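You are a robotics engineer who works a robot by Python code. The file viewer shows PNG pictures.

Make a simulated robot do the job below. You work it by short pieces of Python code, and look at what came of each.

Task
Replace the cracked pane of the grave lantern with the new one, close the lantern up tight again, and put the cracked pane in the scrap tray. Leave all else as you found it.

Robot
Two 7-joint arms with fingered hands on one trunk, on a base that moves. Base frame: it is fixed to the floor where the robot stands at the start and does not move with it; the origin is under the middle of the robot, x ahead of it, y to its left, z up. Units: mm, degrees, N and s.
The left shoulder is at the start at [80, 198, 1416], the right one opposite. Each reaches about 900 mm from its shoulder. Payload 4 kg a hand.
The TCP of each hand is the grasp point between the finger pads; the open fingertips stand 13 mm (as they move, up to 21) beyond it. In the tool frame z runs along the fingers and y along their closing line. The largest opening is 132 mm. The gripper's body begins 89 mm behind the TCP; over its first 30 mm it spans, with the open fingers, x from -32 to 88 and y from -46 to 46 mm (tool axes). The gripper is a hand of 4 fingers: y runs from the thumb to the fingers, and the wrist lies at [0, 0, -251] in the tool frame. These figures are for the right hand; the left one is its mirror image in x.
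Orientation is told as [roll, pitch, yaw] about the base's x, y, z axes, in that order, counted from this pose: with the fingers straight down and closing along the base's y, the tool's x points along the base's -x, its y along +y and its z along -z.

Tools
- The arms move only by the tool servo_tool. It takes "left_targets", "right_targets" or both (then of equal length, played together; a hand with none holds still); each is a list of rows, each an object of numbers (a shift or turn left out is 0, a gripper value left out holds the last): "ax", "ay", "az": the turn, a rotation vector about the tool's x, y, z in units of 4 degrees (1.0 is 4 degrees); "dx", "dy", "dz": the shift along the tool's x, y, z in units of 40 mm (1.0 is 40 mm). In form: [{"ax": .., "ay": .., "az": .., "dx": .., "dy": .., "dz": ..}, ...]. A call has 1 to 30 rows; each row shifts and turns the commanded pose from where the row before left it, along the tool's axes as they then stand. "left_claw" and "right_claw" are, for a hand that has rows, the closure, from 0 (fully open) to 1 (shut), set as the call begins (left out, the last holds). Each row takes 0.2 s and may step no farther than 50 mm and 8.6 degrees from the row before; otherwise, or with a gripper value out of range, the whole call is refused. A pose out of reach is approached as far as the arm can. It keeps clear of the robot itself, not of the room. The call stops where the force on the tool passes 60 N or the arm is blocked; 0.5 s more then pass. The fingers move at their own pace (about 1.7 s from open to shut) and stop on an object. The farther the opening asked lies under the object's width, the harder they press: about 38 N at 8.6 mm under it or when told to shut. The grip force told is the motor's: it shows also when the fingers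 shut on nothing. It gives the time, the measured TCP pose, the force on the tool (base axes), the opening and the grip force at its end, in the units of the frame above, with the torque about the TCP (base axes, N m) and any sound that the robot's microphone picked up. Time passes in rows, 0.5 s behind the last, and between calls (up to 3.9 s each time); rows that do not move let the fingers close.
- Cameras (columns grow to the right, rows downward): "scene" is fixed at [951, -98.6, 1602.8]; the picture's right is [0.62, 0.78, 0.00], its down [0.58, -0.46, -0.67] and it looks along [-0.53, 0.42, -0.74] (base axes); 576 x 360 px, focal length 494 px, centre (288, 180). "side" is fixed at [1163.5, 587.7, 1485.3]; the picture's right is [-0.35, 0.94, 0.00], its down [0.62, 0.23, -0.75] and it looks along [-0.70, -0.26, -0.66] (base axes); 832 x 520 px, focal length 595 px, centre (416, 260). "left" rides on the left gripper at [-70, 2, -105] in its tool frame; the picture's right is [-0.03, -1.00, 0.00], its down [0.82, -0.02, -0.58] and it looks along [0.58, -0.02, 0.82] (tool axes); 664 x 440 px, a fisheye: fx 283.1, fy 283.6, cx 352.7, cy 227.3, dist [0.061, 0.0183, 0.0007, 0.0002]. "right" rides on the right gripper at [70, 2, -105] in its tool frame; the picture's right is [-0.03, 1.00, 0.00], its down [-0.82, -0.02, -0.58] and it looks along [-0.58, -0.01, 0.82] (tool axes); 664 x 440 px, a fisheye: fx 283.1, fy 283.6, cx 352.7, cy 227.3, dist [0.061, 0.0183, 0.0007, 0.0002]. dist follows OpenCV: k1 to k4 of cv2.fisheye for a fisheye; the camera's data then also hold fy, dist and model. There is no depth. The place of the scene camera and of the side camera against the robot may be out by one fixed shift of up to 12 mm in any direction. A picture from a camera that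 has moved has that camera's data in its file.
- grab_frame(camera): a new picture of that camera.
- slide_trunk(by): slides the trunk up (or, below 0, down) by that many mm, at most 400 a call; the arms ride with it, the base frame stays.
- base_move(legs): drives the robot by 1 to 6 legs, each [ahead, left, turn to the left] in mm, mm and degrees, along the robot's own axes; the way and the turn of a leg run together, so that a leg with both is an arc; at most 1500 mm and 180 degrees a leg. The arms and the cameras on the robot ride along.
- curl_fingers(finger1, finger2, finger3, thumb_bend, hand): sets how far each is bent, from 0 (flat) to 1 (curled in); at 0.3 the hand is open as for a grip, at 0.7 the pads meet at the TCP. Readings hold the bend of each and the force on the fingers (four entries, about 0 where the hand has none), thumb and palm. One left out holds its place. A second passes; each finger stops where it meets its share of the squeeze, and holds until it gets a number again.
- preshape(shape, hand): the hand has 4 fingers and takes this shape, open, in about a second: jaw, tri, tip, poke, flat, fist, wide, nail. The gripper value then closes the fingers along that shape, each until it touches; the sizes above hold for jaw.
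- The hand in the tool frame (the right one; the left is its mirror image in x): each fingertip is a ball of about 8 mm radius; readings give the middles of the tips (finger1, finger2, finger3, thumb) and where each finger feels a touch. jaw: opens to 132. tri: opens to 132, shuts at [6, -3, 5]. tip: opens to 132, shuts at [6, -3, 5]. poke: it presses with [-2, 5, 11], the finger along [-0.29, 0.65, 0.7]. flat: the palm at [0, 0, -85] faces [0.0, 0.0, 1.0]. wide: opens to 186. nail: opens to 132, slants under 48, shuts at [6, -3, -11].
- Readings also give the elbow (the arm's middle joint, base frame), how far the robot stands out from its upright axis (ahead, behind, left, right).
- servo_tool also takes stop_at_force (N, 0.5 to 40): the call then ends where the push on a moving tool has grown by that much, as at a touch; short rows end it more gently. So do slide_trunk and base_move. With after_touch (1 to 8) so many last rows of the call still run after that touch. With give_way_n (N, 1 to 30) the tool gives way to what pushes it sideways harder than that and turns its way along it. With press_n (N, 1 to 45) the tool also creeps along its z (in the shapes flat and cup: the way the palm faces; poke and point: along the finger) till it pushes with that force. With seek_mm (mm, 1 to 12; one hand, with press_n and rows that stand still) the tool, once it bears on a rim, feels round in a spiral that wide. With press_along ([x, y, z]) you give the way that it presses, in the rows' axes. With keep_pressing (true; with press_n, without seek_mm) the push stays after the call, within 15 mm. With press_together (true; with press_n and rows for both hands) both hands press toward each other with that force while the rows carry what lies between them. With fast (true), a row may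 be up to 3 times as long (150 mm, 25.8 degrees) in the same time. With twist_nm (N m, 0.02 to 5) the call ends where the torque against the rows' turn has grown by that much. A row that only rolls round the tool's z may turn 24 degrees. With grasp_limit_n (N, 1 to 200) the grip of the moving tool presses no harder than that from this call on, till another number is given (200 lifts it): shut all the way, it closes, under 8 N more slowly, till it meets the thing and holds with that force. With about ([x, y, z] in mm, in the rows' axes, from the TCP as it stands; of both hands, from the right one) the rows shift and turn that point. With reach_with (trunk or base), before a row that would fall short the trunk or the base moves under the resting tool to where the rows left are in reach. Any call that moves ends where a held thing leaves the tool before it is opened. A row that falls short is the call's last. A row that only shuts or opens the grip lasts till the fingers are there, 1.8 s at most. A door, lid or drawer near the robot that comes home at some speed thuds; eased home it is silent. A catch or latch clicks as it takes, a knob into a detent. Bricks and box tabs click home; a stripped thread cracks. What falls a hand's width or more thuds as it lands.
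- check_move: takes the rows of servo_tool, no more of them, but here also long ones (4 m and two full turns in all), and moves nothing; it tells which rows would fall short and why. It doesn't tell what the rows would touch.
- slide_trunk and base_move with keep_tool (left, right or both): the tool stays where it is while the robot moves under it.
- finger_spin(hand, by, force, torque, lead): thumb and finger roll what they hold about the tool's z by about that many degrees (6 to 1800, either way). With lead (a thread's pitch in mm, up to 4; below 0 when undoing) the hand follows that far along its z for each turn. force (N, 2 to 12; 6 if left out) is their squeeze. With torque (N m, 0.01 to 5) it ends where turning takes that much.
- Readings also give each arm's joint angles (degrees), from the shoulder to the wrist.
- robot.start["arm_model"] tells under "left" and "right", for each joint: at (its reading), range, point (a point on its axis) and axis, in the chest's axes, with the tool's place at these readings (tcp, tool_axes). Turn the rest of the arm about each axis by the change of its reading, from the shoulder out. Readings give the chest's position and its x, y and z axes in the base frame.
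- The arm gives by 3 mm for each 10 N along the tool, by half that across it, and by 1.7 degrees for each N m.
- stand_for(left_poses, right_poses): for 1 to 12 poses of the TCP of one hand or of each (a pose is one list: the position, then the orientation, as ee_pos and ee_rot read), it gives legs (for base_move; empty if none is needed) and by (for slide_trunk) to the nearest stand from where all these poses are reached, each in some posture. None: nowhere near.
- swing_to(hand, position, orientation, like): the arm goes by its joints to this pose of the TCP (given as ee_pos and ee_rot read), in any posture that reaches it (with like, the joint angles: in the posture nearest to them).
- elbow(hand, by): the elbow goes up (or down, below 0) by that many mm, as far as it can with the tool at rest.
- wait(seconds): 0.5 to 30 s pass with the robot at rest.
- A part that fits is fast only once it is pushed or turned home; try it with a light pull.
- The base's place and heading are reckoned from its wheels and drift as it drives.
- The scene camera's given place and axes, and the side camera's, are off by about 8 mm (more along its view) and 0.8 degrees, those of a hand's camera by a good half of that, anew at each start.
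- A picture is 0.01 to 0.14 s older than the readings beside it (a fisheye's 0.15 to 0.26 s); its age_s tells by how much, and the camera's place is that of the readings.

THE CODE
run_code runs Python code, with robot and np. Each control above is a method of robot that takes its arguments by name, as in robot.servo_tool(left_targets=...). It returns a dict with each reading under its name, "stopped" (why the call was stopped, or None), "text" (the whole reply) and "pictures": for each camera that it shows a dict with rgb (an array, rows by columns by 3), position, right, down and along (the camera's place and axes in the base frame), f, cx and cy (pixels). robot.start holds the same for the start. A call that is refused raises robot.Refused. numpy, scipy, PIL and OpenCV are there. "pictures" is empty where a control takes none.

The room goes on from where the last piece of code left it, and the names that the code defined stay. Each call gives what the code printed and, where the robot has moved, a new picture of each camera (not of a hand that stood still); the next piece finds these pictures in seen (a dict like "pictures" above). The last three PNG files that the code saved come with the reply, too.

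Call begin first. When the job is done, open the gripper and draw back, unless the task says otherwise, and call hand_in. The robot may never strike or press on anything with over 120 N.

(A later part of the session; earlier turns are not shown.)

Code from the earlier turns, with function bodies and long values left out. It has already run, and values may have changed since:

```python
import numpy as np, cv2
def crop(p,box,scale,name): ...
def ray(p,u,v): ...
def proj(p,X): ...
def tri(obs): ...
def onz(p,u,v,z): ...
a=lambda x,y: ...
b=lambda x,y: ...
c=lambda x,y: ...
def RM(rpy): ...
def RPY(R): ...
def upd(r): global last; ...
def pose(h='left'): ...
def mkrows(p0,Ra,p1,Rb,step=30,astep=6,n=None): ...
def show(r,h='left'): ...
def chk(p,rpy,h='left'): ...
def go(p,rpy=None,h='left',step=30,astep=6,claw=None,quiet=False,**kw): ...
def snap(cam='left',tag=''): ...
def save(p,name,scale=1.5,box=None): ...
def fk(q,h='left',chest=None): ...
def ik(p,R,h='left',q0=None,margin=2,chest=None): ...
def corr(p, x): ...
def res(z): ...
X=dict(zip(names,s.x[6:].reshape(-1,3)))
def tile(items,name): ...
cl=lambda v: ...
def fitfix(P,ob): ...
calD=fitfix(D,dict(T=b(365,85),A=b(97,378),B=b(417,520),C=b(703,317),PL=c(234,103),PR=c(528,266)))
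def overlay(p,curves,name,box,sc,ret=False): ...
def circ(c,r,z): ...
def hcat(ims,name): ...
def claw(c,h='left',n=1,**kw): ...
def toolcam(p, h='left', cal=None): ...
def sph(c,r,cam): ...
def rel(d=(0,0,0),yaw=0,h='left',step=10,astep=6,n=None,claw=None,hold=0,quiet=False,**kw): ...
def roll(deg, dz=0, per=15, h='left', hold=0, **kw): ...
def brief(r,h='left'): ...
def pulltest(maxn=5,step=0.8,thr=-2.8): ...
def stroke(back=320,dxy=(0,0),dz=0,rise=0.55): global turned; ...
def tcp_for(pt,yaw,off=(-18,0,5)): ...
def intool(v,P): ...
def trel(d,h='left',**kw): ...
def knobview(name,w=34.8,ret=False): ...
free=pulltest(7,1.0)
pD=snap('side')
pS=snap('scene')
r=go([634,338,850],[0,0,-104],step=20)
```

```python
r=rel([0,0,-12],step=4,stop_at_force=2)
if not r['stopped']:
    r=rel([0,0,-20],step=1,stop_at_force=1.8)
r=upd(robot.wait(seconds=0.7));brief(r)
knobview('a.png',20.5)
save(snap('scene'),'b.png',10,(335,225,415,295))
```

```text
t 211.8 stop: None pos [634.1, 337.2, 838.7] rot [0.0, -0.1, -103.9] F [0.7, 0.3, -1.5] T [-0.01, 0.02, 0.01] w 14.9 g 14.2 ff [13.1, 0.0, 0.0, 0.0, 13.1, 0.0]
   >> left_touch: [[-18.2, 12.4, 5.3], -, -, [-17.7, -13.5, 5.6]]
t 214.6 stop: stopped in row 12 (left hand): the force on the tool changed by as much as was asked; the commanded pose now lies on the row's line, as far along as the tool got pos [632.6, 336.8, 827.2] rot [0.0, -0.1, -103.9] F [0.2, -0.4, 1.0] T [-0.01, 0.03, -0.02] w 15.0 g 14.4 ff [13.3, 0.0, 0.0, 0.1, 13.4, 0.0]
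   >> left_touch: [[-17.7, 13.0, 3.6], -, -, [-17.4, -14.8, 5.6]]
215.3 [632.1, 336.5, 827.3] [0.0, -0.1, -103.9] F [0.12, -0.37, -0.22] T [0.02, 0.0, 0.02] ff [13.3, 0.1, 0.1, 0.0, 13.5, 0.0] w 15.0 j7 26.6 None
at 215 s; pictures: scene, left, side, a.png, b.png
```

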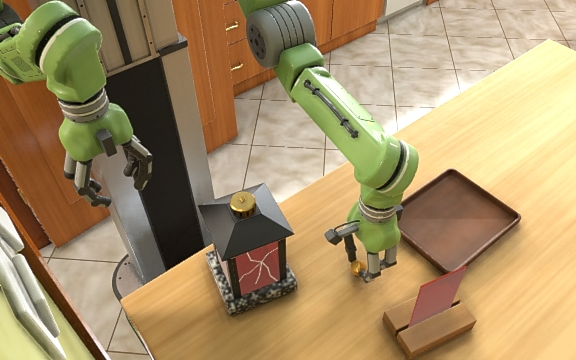

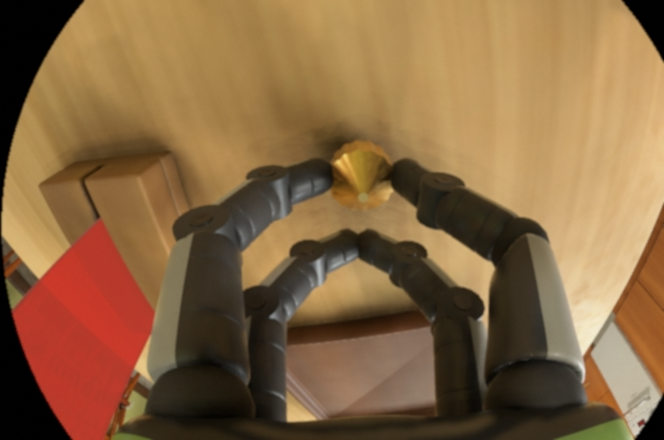

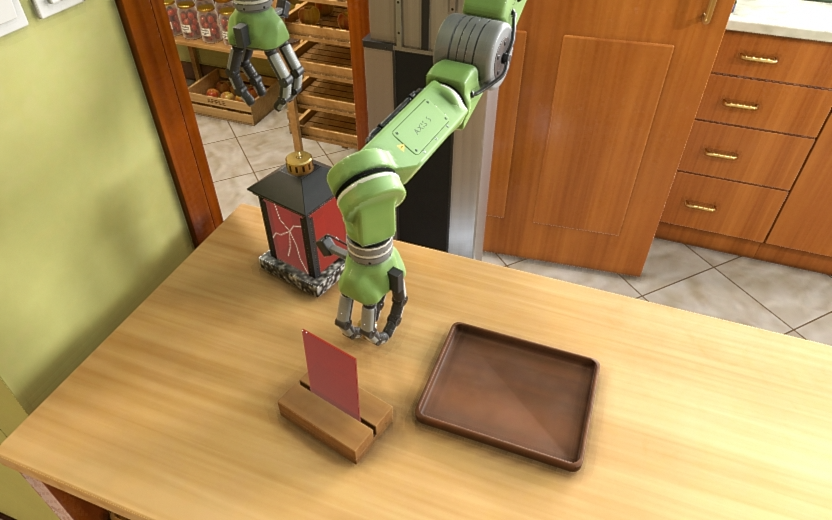

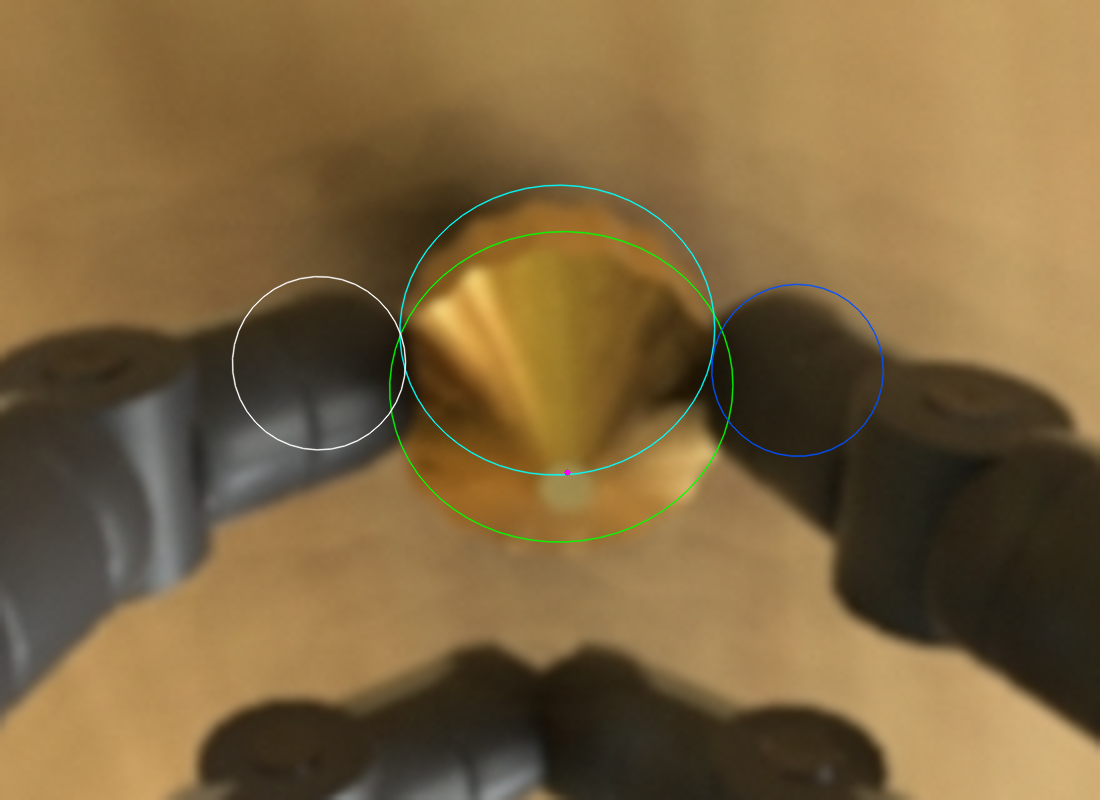

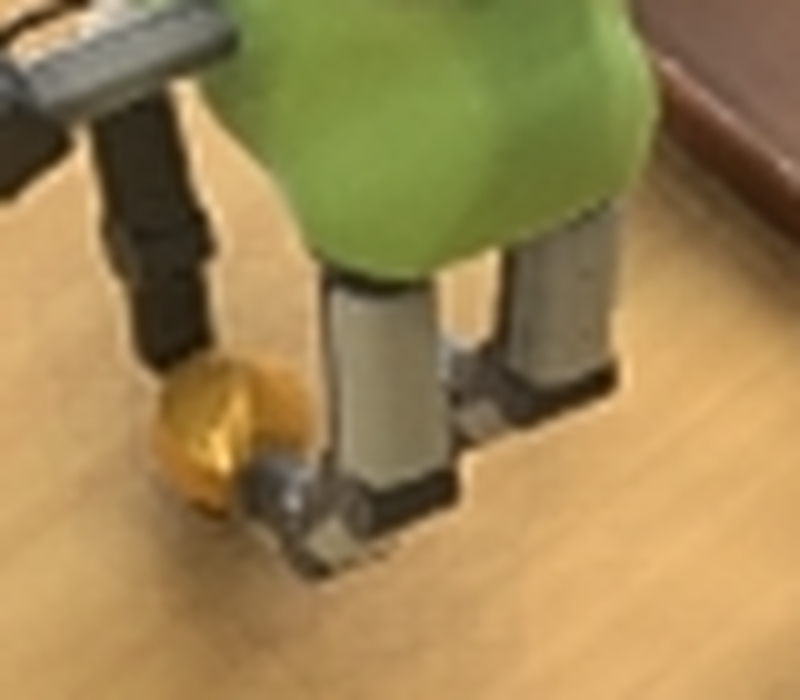

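```python
for i in range(4):
    r=rel([0,0,-0.4],hold=3,quiet=True);brief(r)
    if r['left_mean force'][2]>0.6: break
knobtable=list(r['left_ee_pos'])
r=claw(1.0,n=4,grasp_limit_n=4);brief(r)
r=claw(0.62,n=6);brief(r)
knobview('a.png',32.7)
r=rel([0,0,60],step=10)
vk=snap('left','knobtable');save(vk,'b.png',4,(260,40,460,200))
```

```text
216.2 [632.1, 336.5, 827.3] [0.0, -0.1, -103.9] F [0.29, -0.07, -0.43] T [0.01, -0.02, 0.0] ff [13.4, 0.0, 0.0, 0.1, 13.4, 0.1] w 15.0 j7 26.6 None
217.1 [632.1, 336.5, 827.3] [0.0, -0.1, -103.9] F [0.04, -0.24, -0.58] T [0.0, -0.02, -0.01] ff [13.3, 0.1, 0.0, 0.0, 13.4, 0.0] w 15.0 j7 26.6 None
218.0 [632.3, 336.8, 827.1] [0.0, -0.1, -103.9] F [-0.38, -0.5, 0.75] T [-0.05, 0.03, -0.01] ff [13.5, 0.0, 0.0, 0.0, 13.8, 0.0] w 15.0 j7 26.5 None
219.3 [632.2, 336.7, 827.3] [0.0, -0.2, -103.9] F [0.42, -0.55, 1.91] T [-0.05, 0.0, 0.01] ff [5.2, 0.1, 0.0, 0.0, 5.0, 0.0] w 13.8 j7 26.5 None
221.6 [633.8, 335.8, 826.4] [0.0, -0.1, -103.9] F [0.09, -0.24, 0.36] T [-0.02, -0.02, -0.03] ff [0.1, 0.0, 0.0, 0.0, 0.0, 0.1] w 50.7 j7 26.5 None
t 223.3 stop: None pos [633.1, 335.4, 886.8] rot [0.2, -0.1, -103.9] F [0.4, 0.7, 0.3] T [-0.04, 0.02, -0.01] w 50.7 g 0.0 ff [0.1, 0.1, 0.1, 0.1, 0.1, 0.1]
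at 223 s; pictures: scene, left, side, a.png, b.png
```

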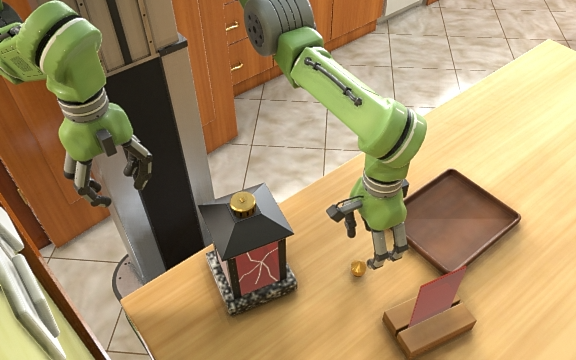

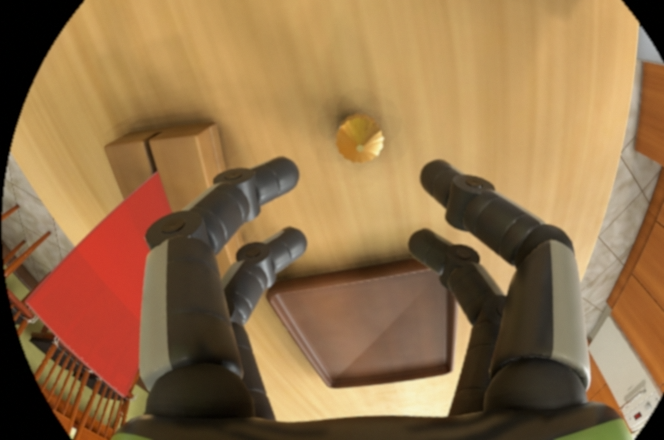

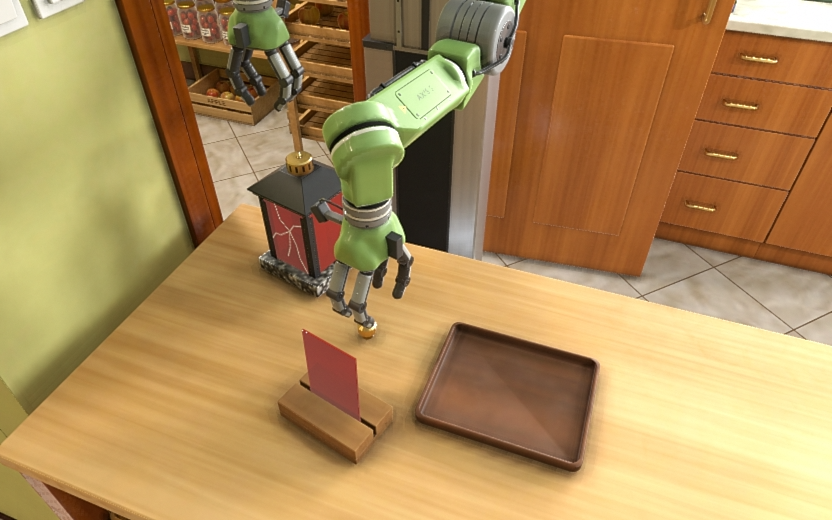

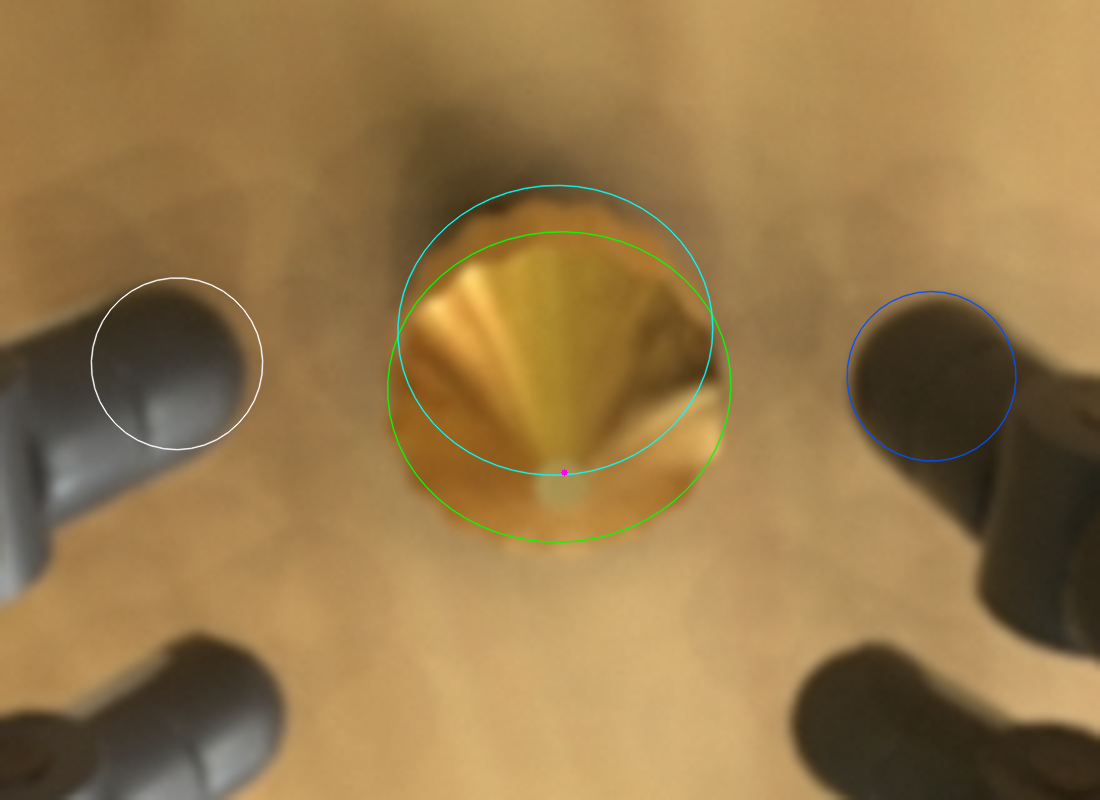

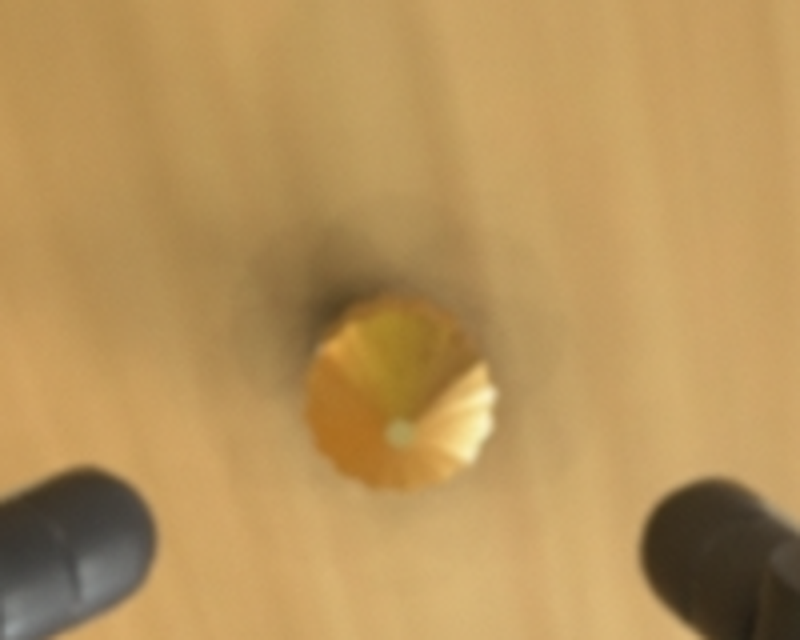

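```python
r=go([620,330,1060],[0,0,-104],step=30,claw=0.5)
r=go([508.3,166,1060],[0,0,-104],step=25);r=upd(robot.wait(seconds=0.5))
v22=snap('left','roofabove');q=toolcam(v22)
K=np.array([508.3,166.0,1014])
overlay(q,[circ(K,20,1013),circ(K,3,1014),np.array([X[k] for k in 'ABCDA'])],'a.png',(250,40,470,240),5)
pD=snap('side')
overlay(corr(pD,calD),[circ(K,20.5,1013),circ(K,20,995),circ(K,3,1023)],'b.png',(275,135,325,185),16)
```

```text
t 224.9 stop: None pos [621.3, 333.0, 1061.5] rot [-0.2, 0.2, -104.0] F [-0.5, -0.3, 1.2] T [-0.01, -0.01, 0.0] w 65.5 g 0.1 ff [0.1, 0.0, 0.0, 0.0, 0.0, 0.1]
t 227.7 stop: None pos [508.1, 164.5, 1057.8] rot [-0.3, 0.2, -104.0] F [0.1, -0.1, 0.6] T [-0.03, 0.02, 0.01] w 65.5 g 0.1 ff [0.0, 0.1, 0.0, 0.1, 0.1, 0.1]
at 228 s; pictures: scene, left, side, a.png, b.png
```

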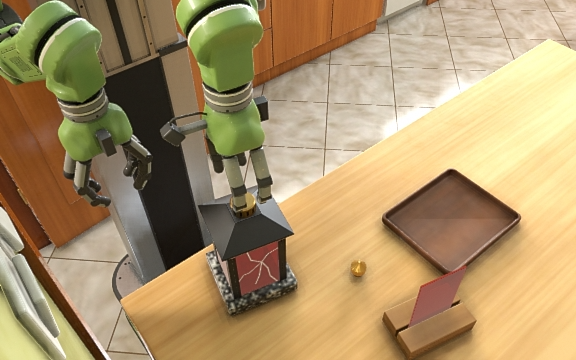

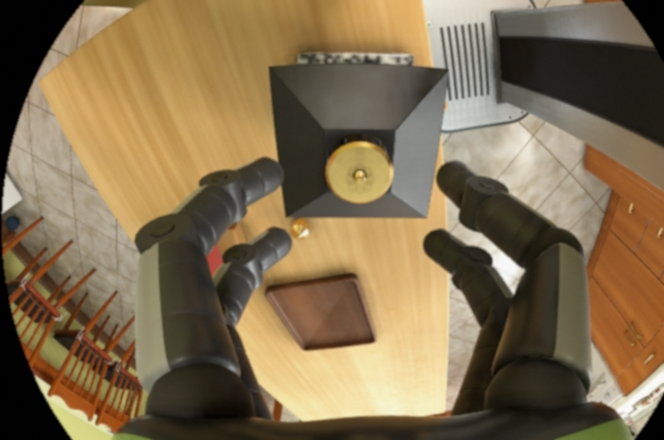

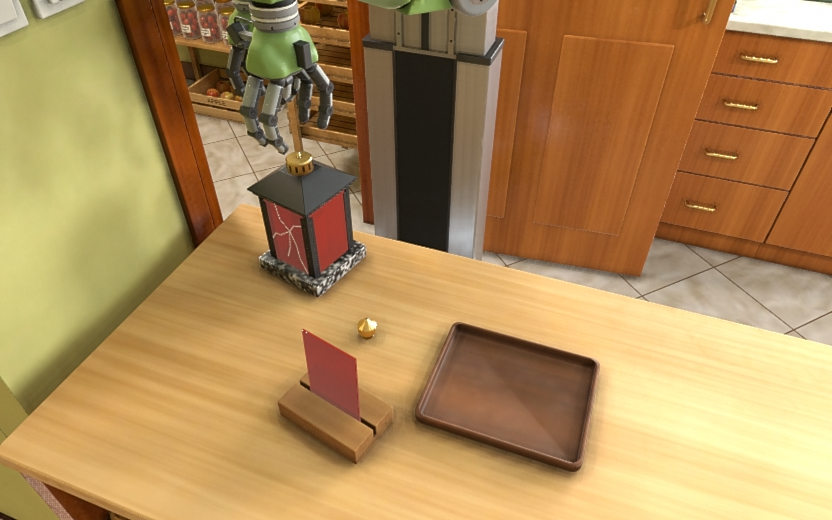

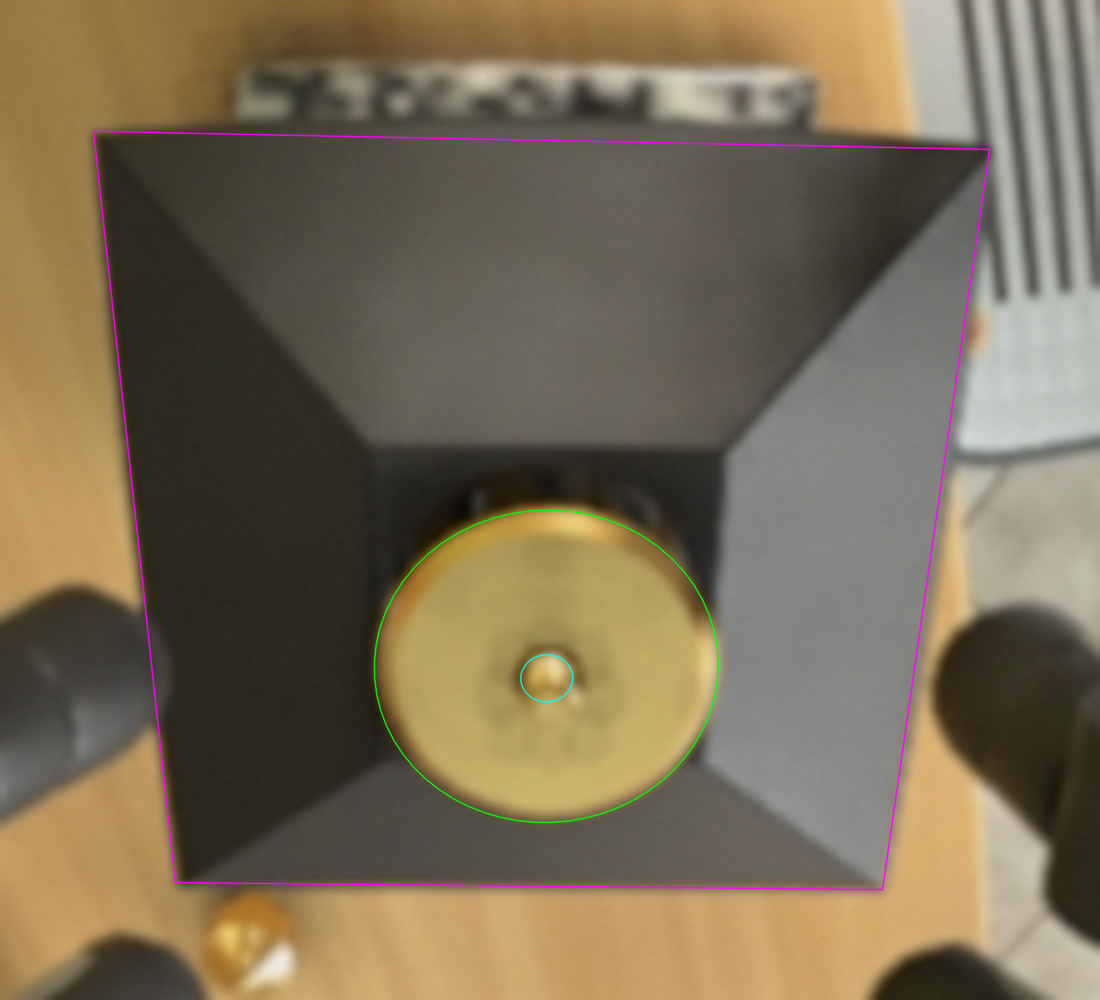

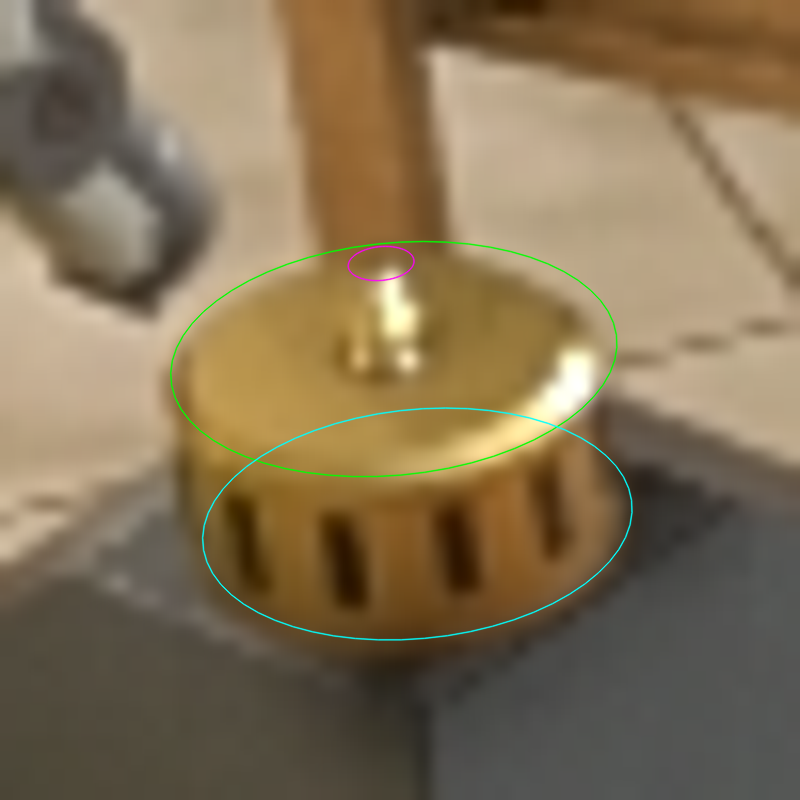

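```python
r=go([508.3,166,1009.5],[0,0,-103.8],step=8,stop_at_force=4);r=upd(robot.wait(seconds=0.5));brief(r)
def chimview(name,w=40,ret=False):
    v=snap('left','cv');q=toolcam(v);c0=v['tp']+v['tR']@np.array([0,0,5.])
    overlay(q,[circ(c0,20,c0[2]+8.5),circ(c0,3,c0[2]+9.5)],name,(230,30,490,290),4,ret);return v
v23=chimview('a.png')
```

```text
t 230.6 stop: None pos [507.4, 166.5, 1011.0] rot [0.2, -0.1, -104.0] F [0.6, -1.0, -0.4] T [-0.02, -0.02, 0.0] w 65.5 g 0.0 ff [0.0, 0.1, 0.1, 0.1, 0.0, 0.0]
231.1 [507.5, 166.6, 1011.2] [0.2, -0.1, -104.0] F [-0.21, 0.03, -0.17] T [0.03, -0.02, 0.01] ff [0.0, 0.0, 0.0, 0.0, 0.0, 0.0] w 65.5 j7 78.6 None
at 231 s; pictures: scene, left, side, a.png
```

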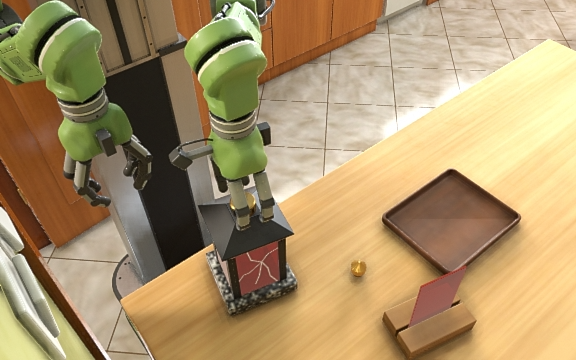

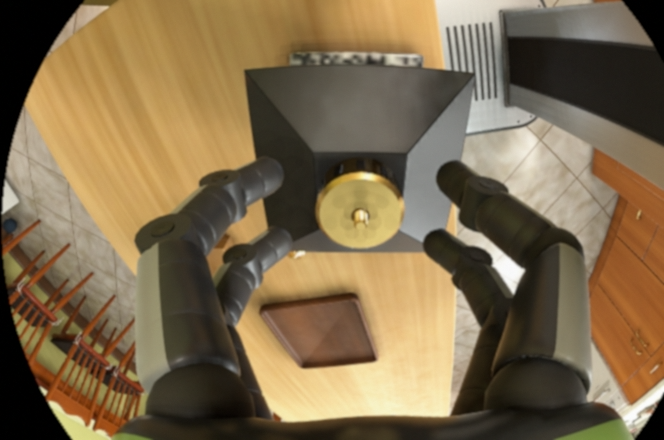

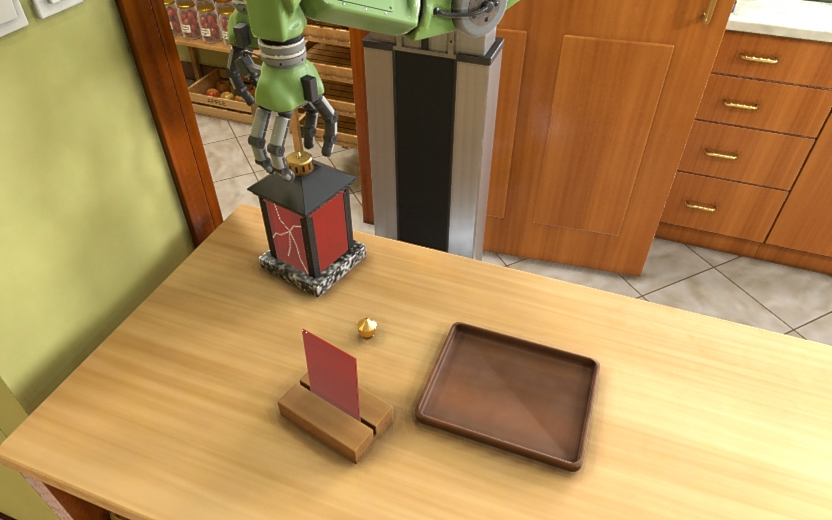

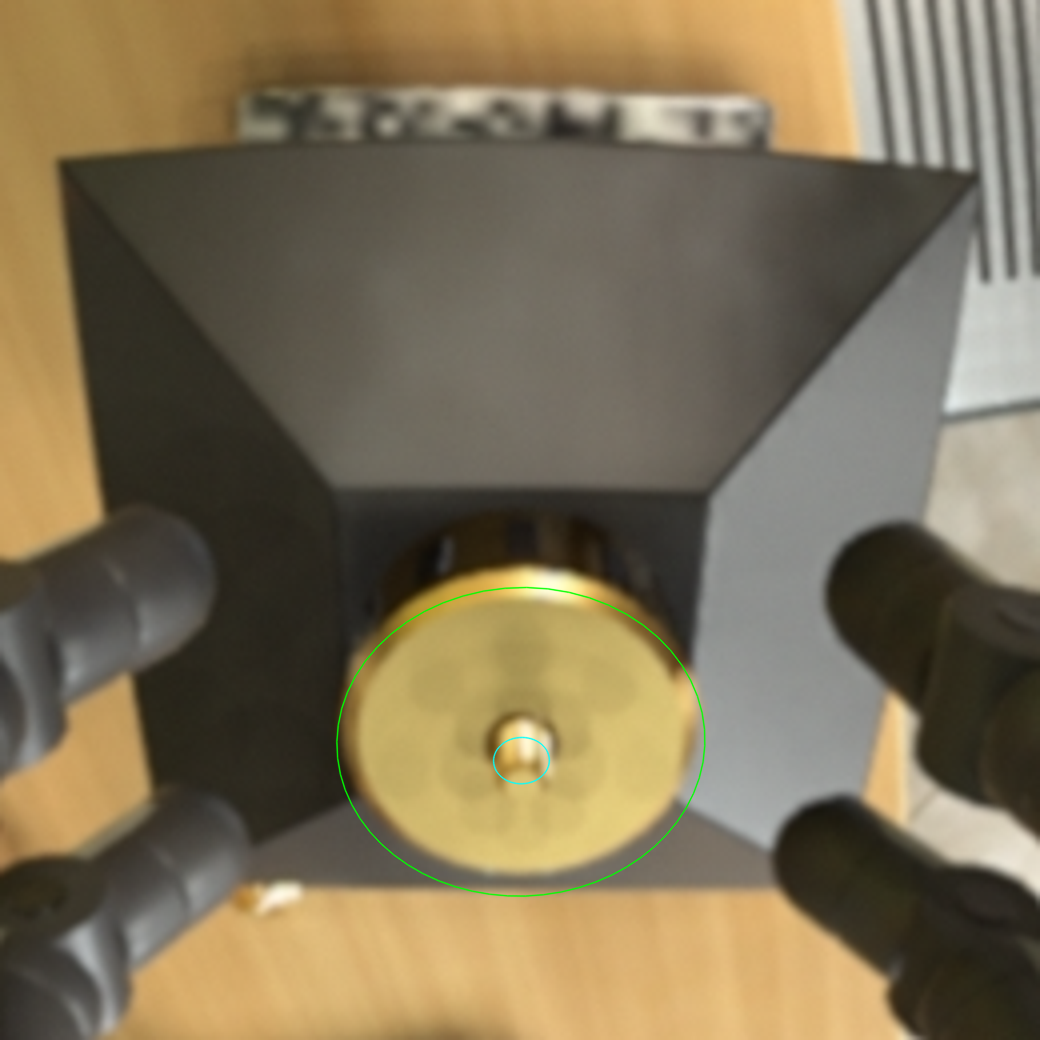

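```python
r=rel([0,-0.3,-3],hold=2)
v23=chimview('a.png')
r=claw(1.0,grasp_limit_n=16);r=upd(robot.wait(seconds=1.5));brief(r);print(r['left_fingertips'],r.get('left_touch'),r['left_grip_force'])
v24=chimview('b.png');roofgrip=list(r['left_ee_pos'])
for i in range(6):
    r=rel([0,0,1],hold=3,quiet=True);brief(r)
    if r['left_mean force'][2]<-7: break
save(snap('side'),'c.png',6,(235,130,375,280))
```

```text
t 231.8 stop: None pos [507.1, 166.2, 1007.7] rot [0.2, -0.1, -104.0] F [0.1, -0.3, -1.2] T [0.02, 0.0, 0.04] w 65.5 g 0.0 ff [0.0, 0.0, 0.1, 0.1, 0.1, 0.0]
235.4 [508.6, 166.0, 1007.4] [0.2, -0.1, -104.0] F [0.36, -0.05, -0.07] T [0.03, 0.0, -0.02] ff [15.9, 17.9, 17.7, 0.0, 14.1, 0.1] w 19.5 j7 78.2 None
[[-18.5, 14.6, 4.2], [17.9, 16.1, 4.9], [17.7, -17.4, 5.6], [-20.0, -13.2, 3.5]] [[-14.3, 13.1, 6.6], [14.6, 12.9, 5.1], [14.2, -14.9, 5.0], [-15.1, -10.4, 3.7]] 15.8
236.9 [508.8, 165.2, 1009.9] [0.2, -0.1, -104.1] F [0.12, 0.73, -0.44] T [0.04, -0.06, -0.12] ff [16.0, 18.1, 19.1, 0.1, 16.4, 0.1] w 19.5 j7 78.3 None
237.8 [506.5, 165.0, 1010.2] [0.2, -0.1, -104.1] F [0.33, 0.52, -1.61] T [0.02, -0.01, -0.06] ff [16.6, 18.1, 19.1, 0.0, 16.4, 0.1] w 19.5 j7 78.4 None
238.7 [508.7, 166.1, 1011.2] [0.2, -0.1, -104.1] F [0.15, -0.05, -1.86] T [0.02, 0.01, -0.11] ff [17.0, 17.9, 19.1, 0.1, 16.3, 0.0] w 19.5 j7 78.4 None
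239.6 [508.5, 165.8, 1011.1] [0.2, -0.1, -104.1] F [0.88, 1.05, -1.95] T [0.02, -0.03, -0.12] ff [16.2, 18.1, 19.3, 0.0, 16.2, 0.1] w 19.5 j7 78.6 None
240.5 [508.9, 166.0, 1012.4] [0.3, -0.2, -104.1] F [1.3, -0.26, -2.1] T [-0.01, -0.07, -0.06] ff [17.6, 18.3, 19.2, 0.0, 16.1, 0.0] w 19.5 j7 78.5 None
241.4 [508.1, 167.3, 1012.5] [0.4, -0.1, -104.1] F [1.71, -0.7, -2.42] T [-0.07, -0.06, -0.11] ff [19.3, 18.5, 19.6, 0.0, 15.8, 0.1] w 19.5 j7 78.5 None
at 241 s; pictures: scene, left, side, a.png, b.png, c.png
```

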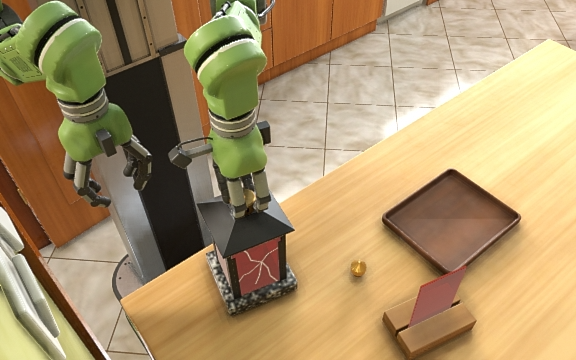

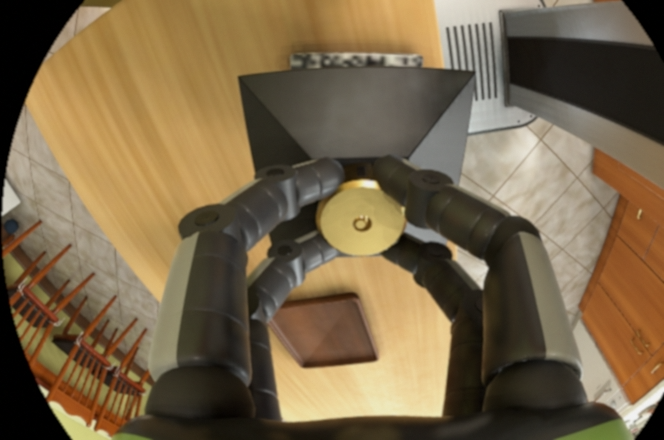

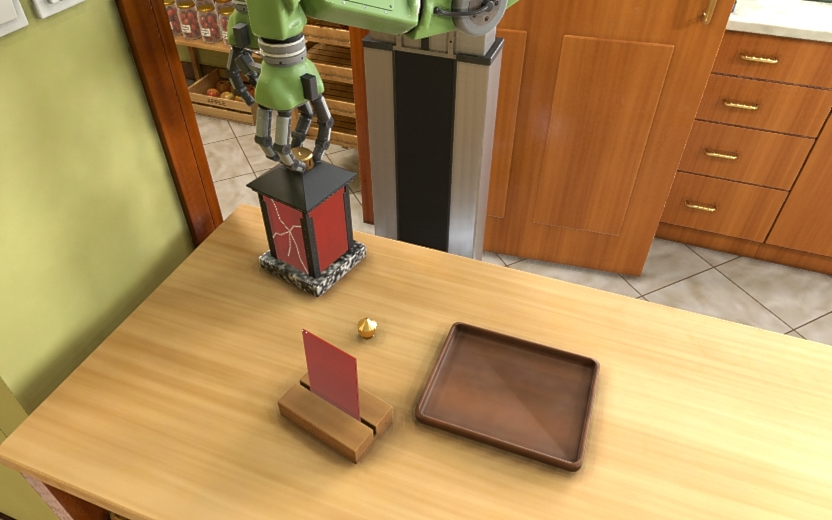

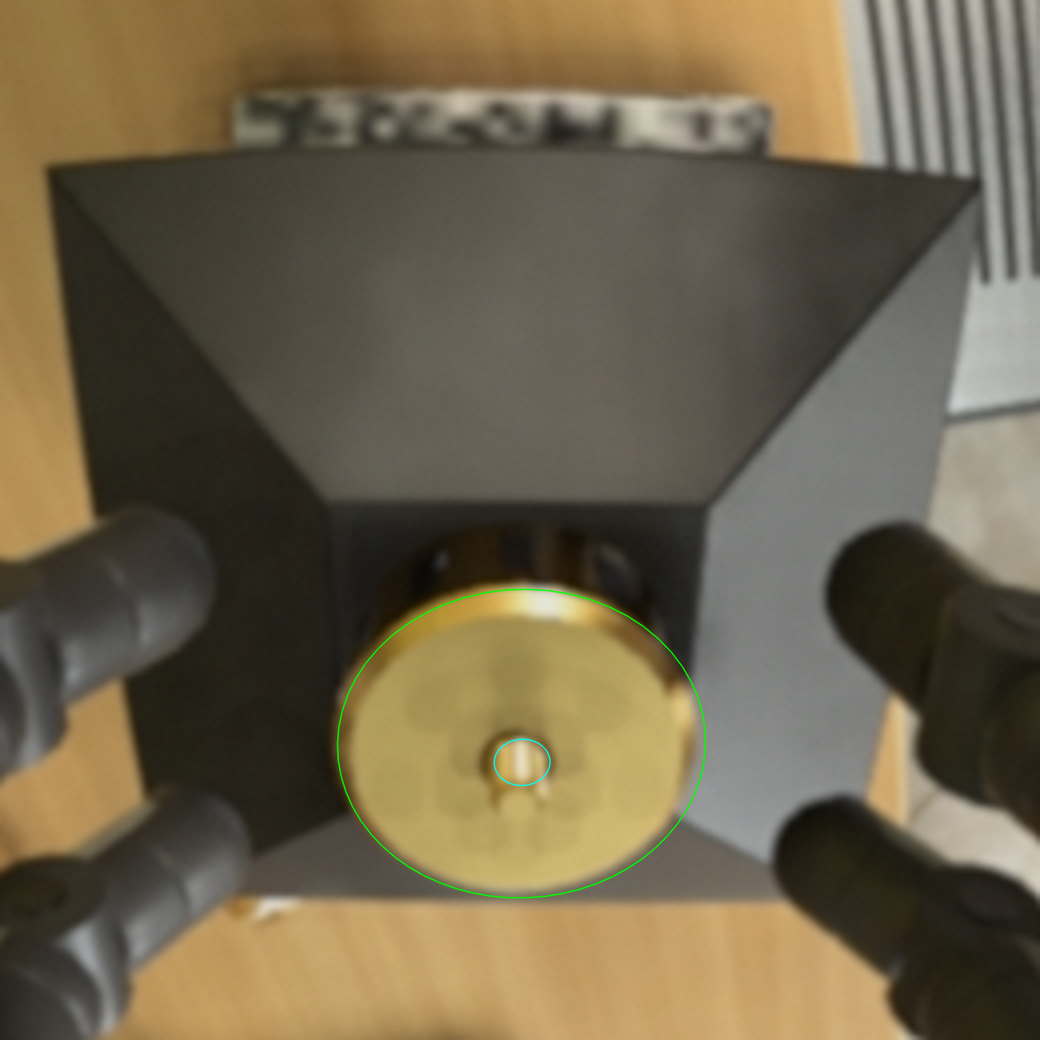

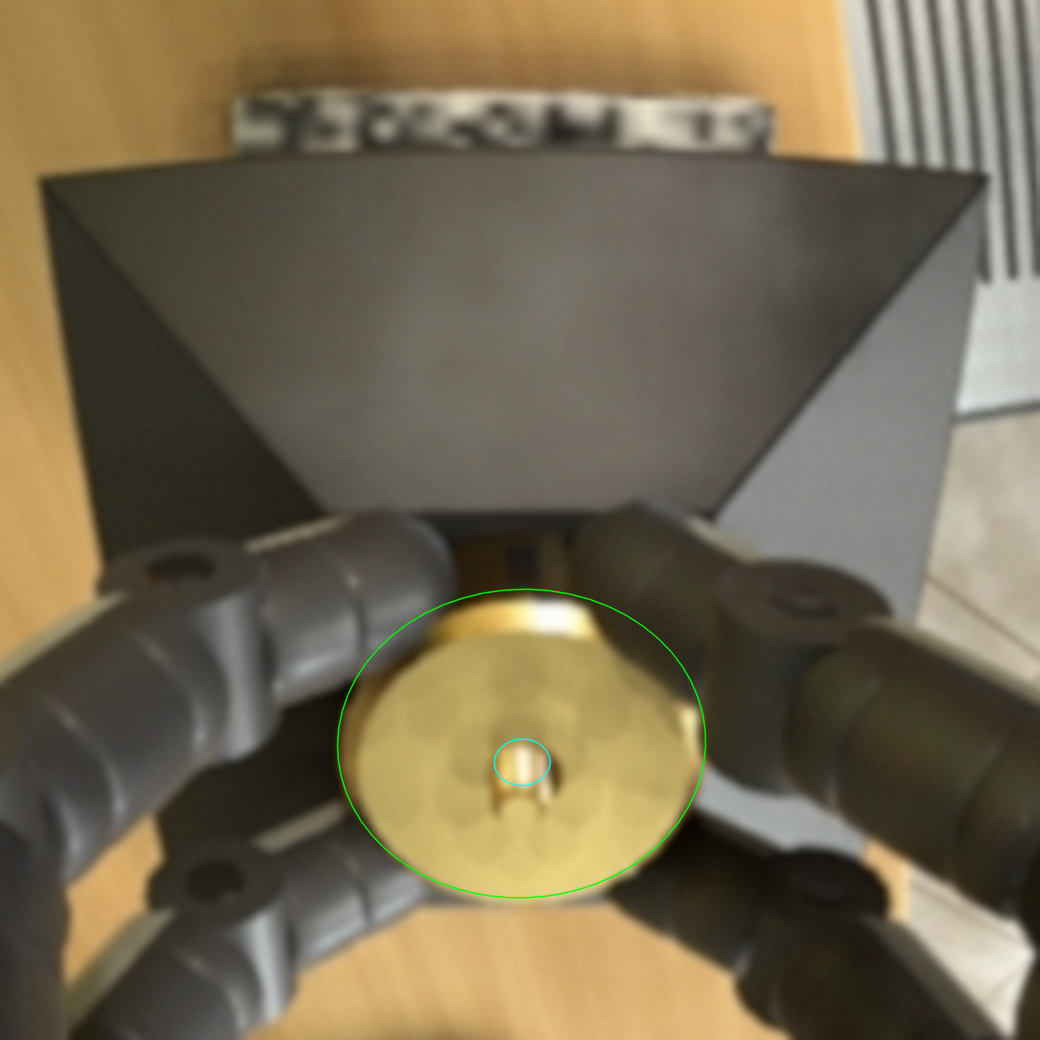

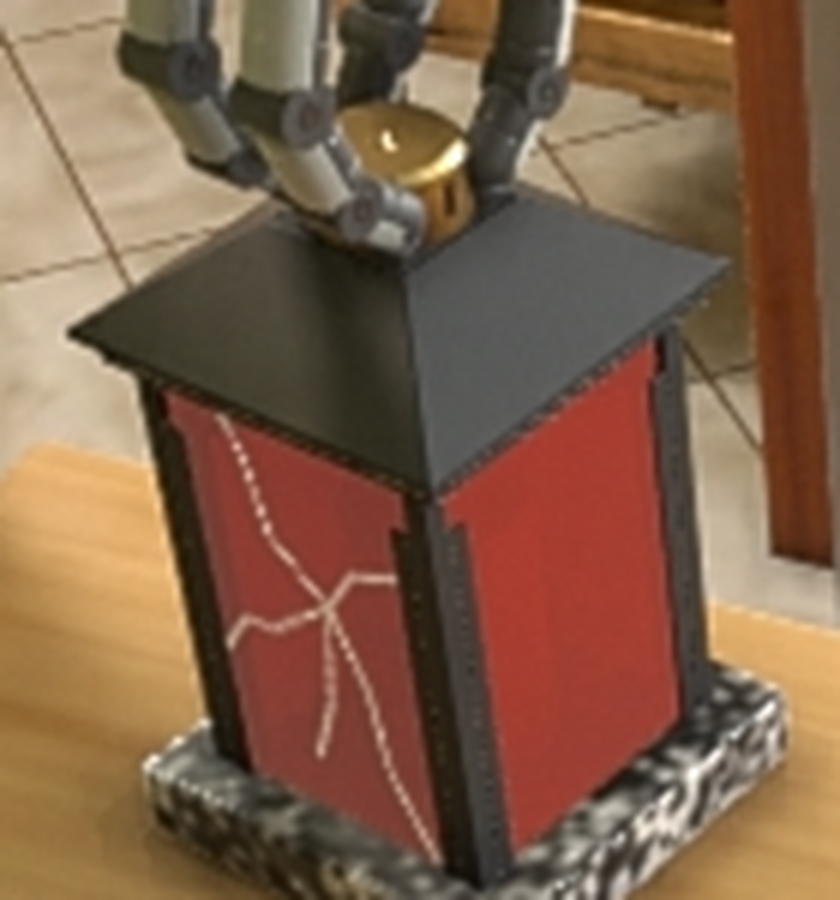

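```python
r=rel([0.2,0,0],yaw=-0.6,hold=2,quiet=True);brief(r)
for i in range(8):
    r=rel([0,0,4],step=2,hold=2,quiet=True);brief(r)
    if r['left_mean force'][2]<-6 or np.hypot(*r['left_mean force'][:2])>4: break
save(snap('side'),'c.png',6,(235,110,375,260))
v25=chimview('b.png')
```

```text
242.1 [508.7, 164.9, 1013.1] [0.3, -0.2, -104.8] F [1.32, 0.18, -2.16] T [0.01, -0.04, -0.03] ff [16.1, 18.3, 18.6, 0.1, 16.5, 0.1] w 19.5 j7 78.2 None
243.0 [507.4, 164.9, 1017.8] [0.3, -0.2, -104.7] F [0.07, -0.39, -1.74] T [0.01, -0.03, -0.02] ff [14.9, 18.0, 18.0, 0.1, 17.6, 0.0] w 19.4 j7 78.8 None
243.9 [508.2, 165.3, 1022.7] [0.2, -0.2, -104.7] F [0.02, -0.39, -1.48] T [-0.02, 0.01, 0.02] ff [14.8, 18.1, 18.0, 0.1, 17.6, 0.1] w 19.4 j7 79.3 None
245.0 [507.6, 165.3, 1027.9] [0.2, -0.2, -104.7] F [-0.39, 0.16, -2.0] T [0.01, -0.01, 0.02] ff [14.9, 18.1, 18.3, 0.0, 17.6, 0.0] w 19.4 j7 79.8 None
245.8 [508.5, 166.0, 1030.8] [0.2, -0.2, -104.7] F [0.32, 0.36, -1.79] T [0.04, 0.02, 0.0] ff [14.8, 18.0, 18.2, 0.1, 17.7, 0.1] w 19.4 j7 80.2 None
247.3 [507.7, 165.7, 1034.0] [0.3, -0.2, -104.7] F [0.24, -0.24, -1.6] T [-0.03, -0.03, 0.0] ff [15.7, 18.7, 18.1, 0.0, 17.6, 0.1] w 19.1 j7 80.6 None
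248.3 [507.7, 166.3, 1037.3] [0.2, -0.2, -104.7] F [0.26, -0.67, -2.31] T [-0.01, -0.01, 0.0] ff [15.5, 18.7, 18.0, 0.0, 17.8, 0.1] w 19.1 j7 81.1 None
249.1 [506.9, 165.1, 1042.1] [0.3, -0.2, -104.7] F [1.05, -0.08, -2.11] T [-0.07, -0.07, 0.0] ff [16.0, 18.9, 18.0, 0.1, 17.7, 0.0] w 18.9 j7 81.7 None
250.0 [508.0, 167.5, 1046.7] [0.3, -0.2, -104.7] F [0.36, 0.59, -1.59] T [0.0, -0.01, 0.01] ff [15.0, 18.3, 18.5, 0.0, 17.8, 0.1] w 18.9 j7 82.2 None
at 250 s; pictures: scene, left, side, c.png, b.png
```

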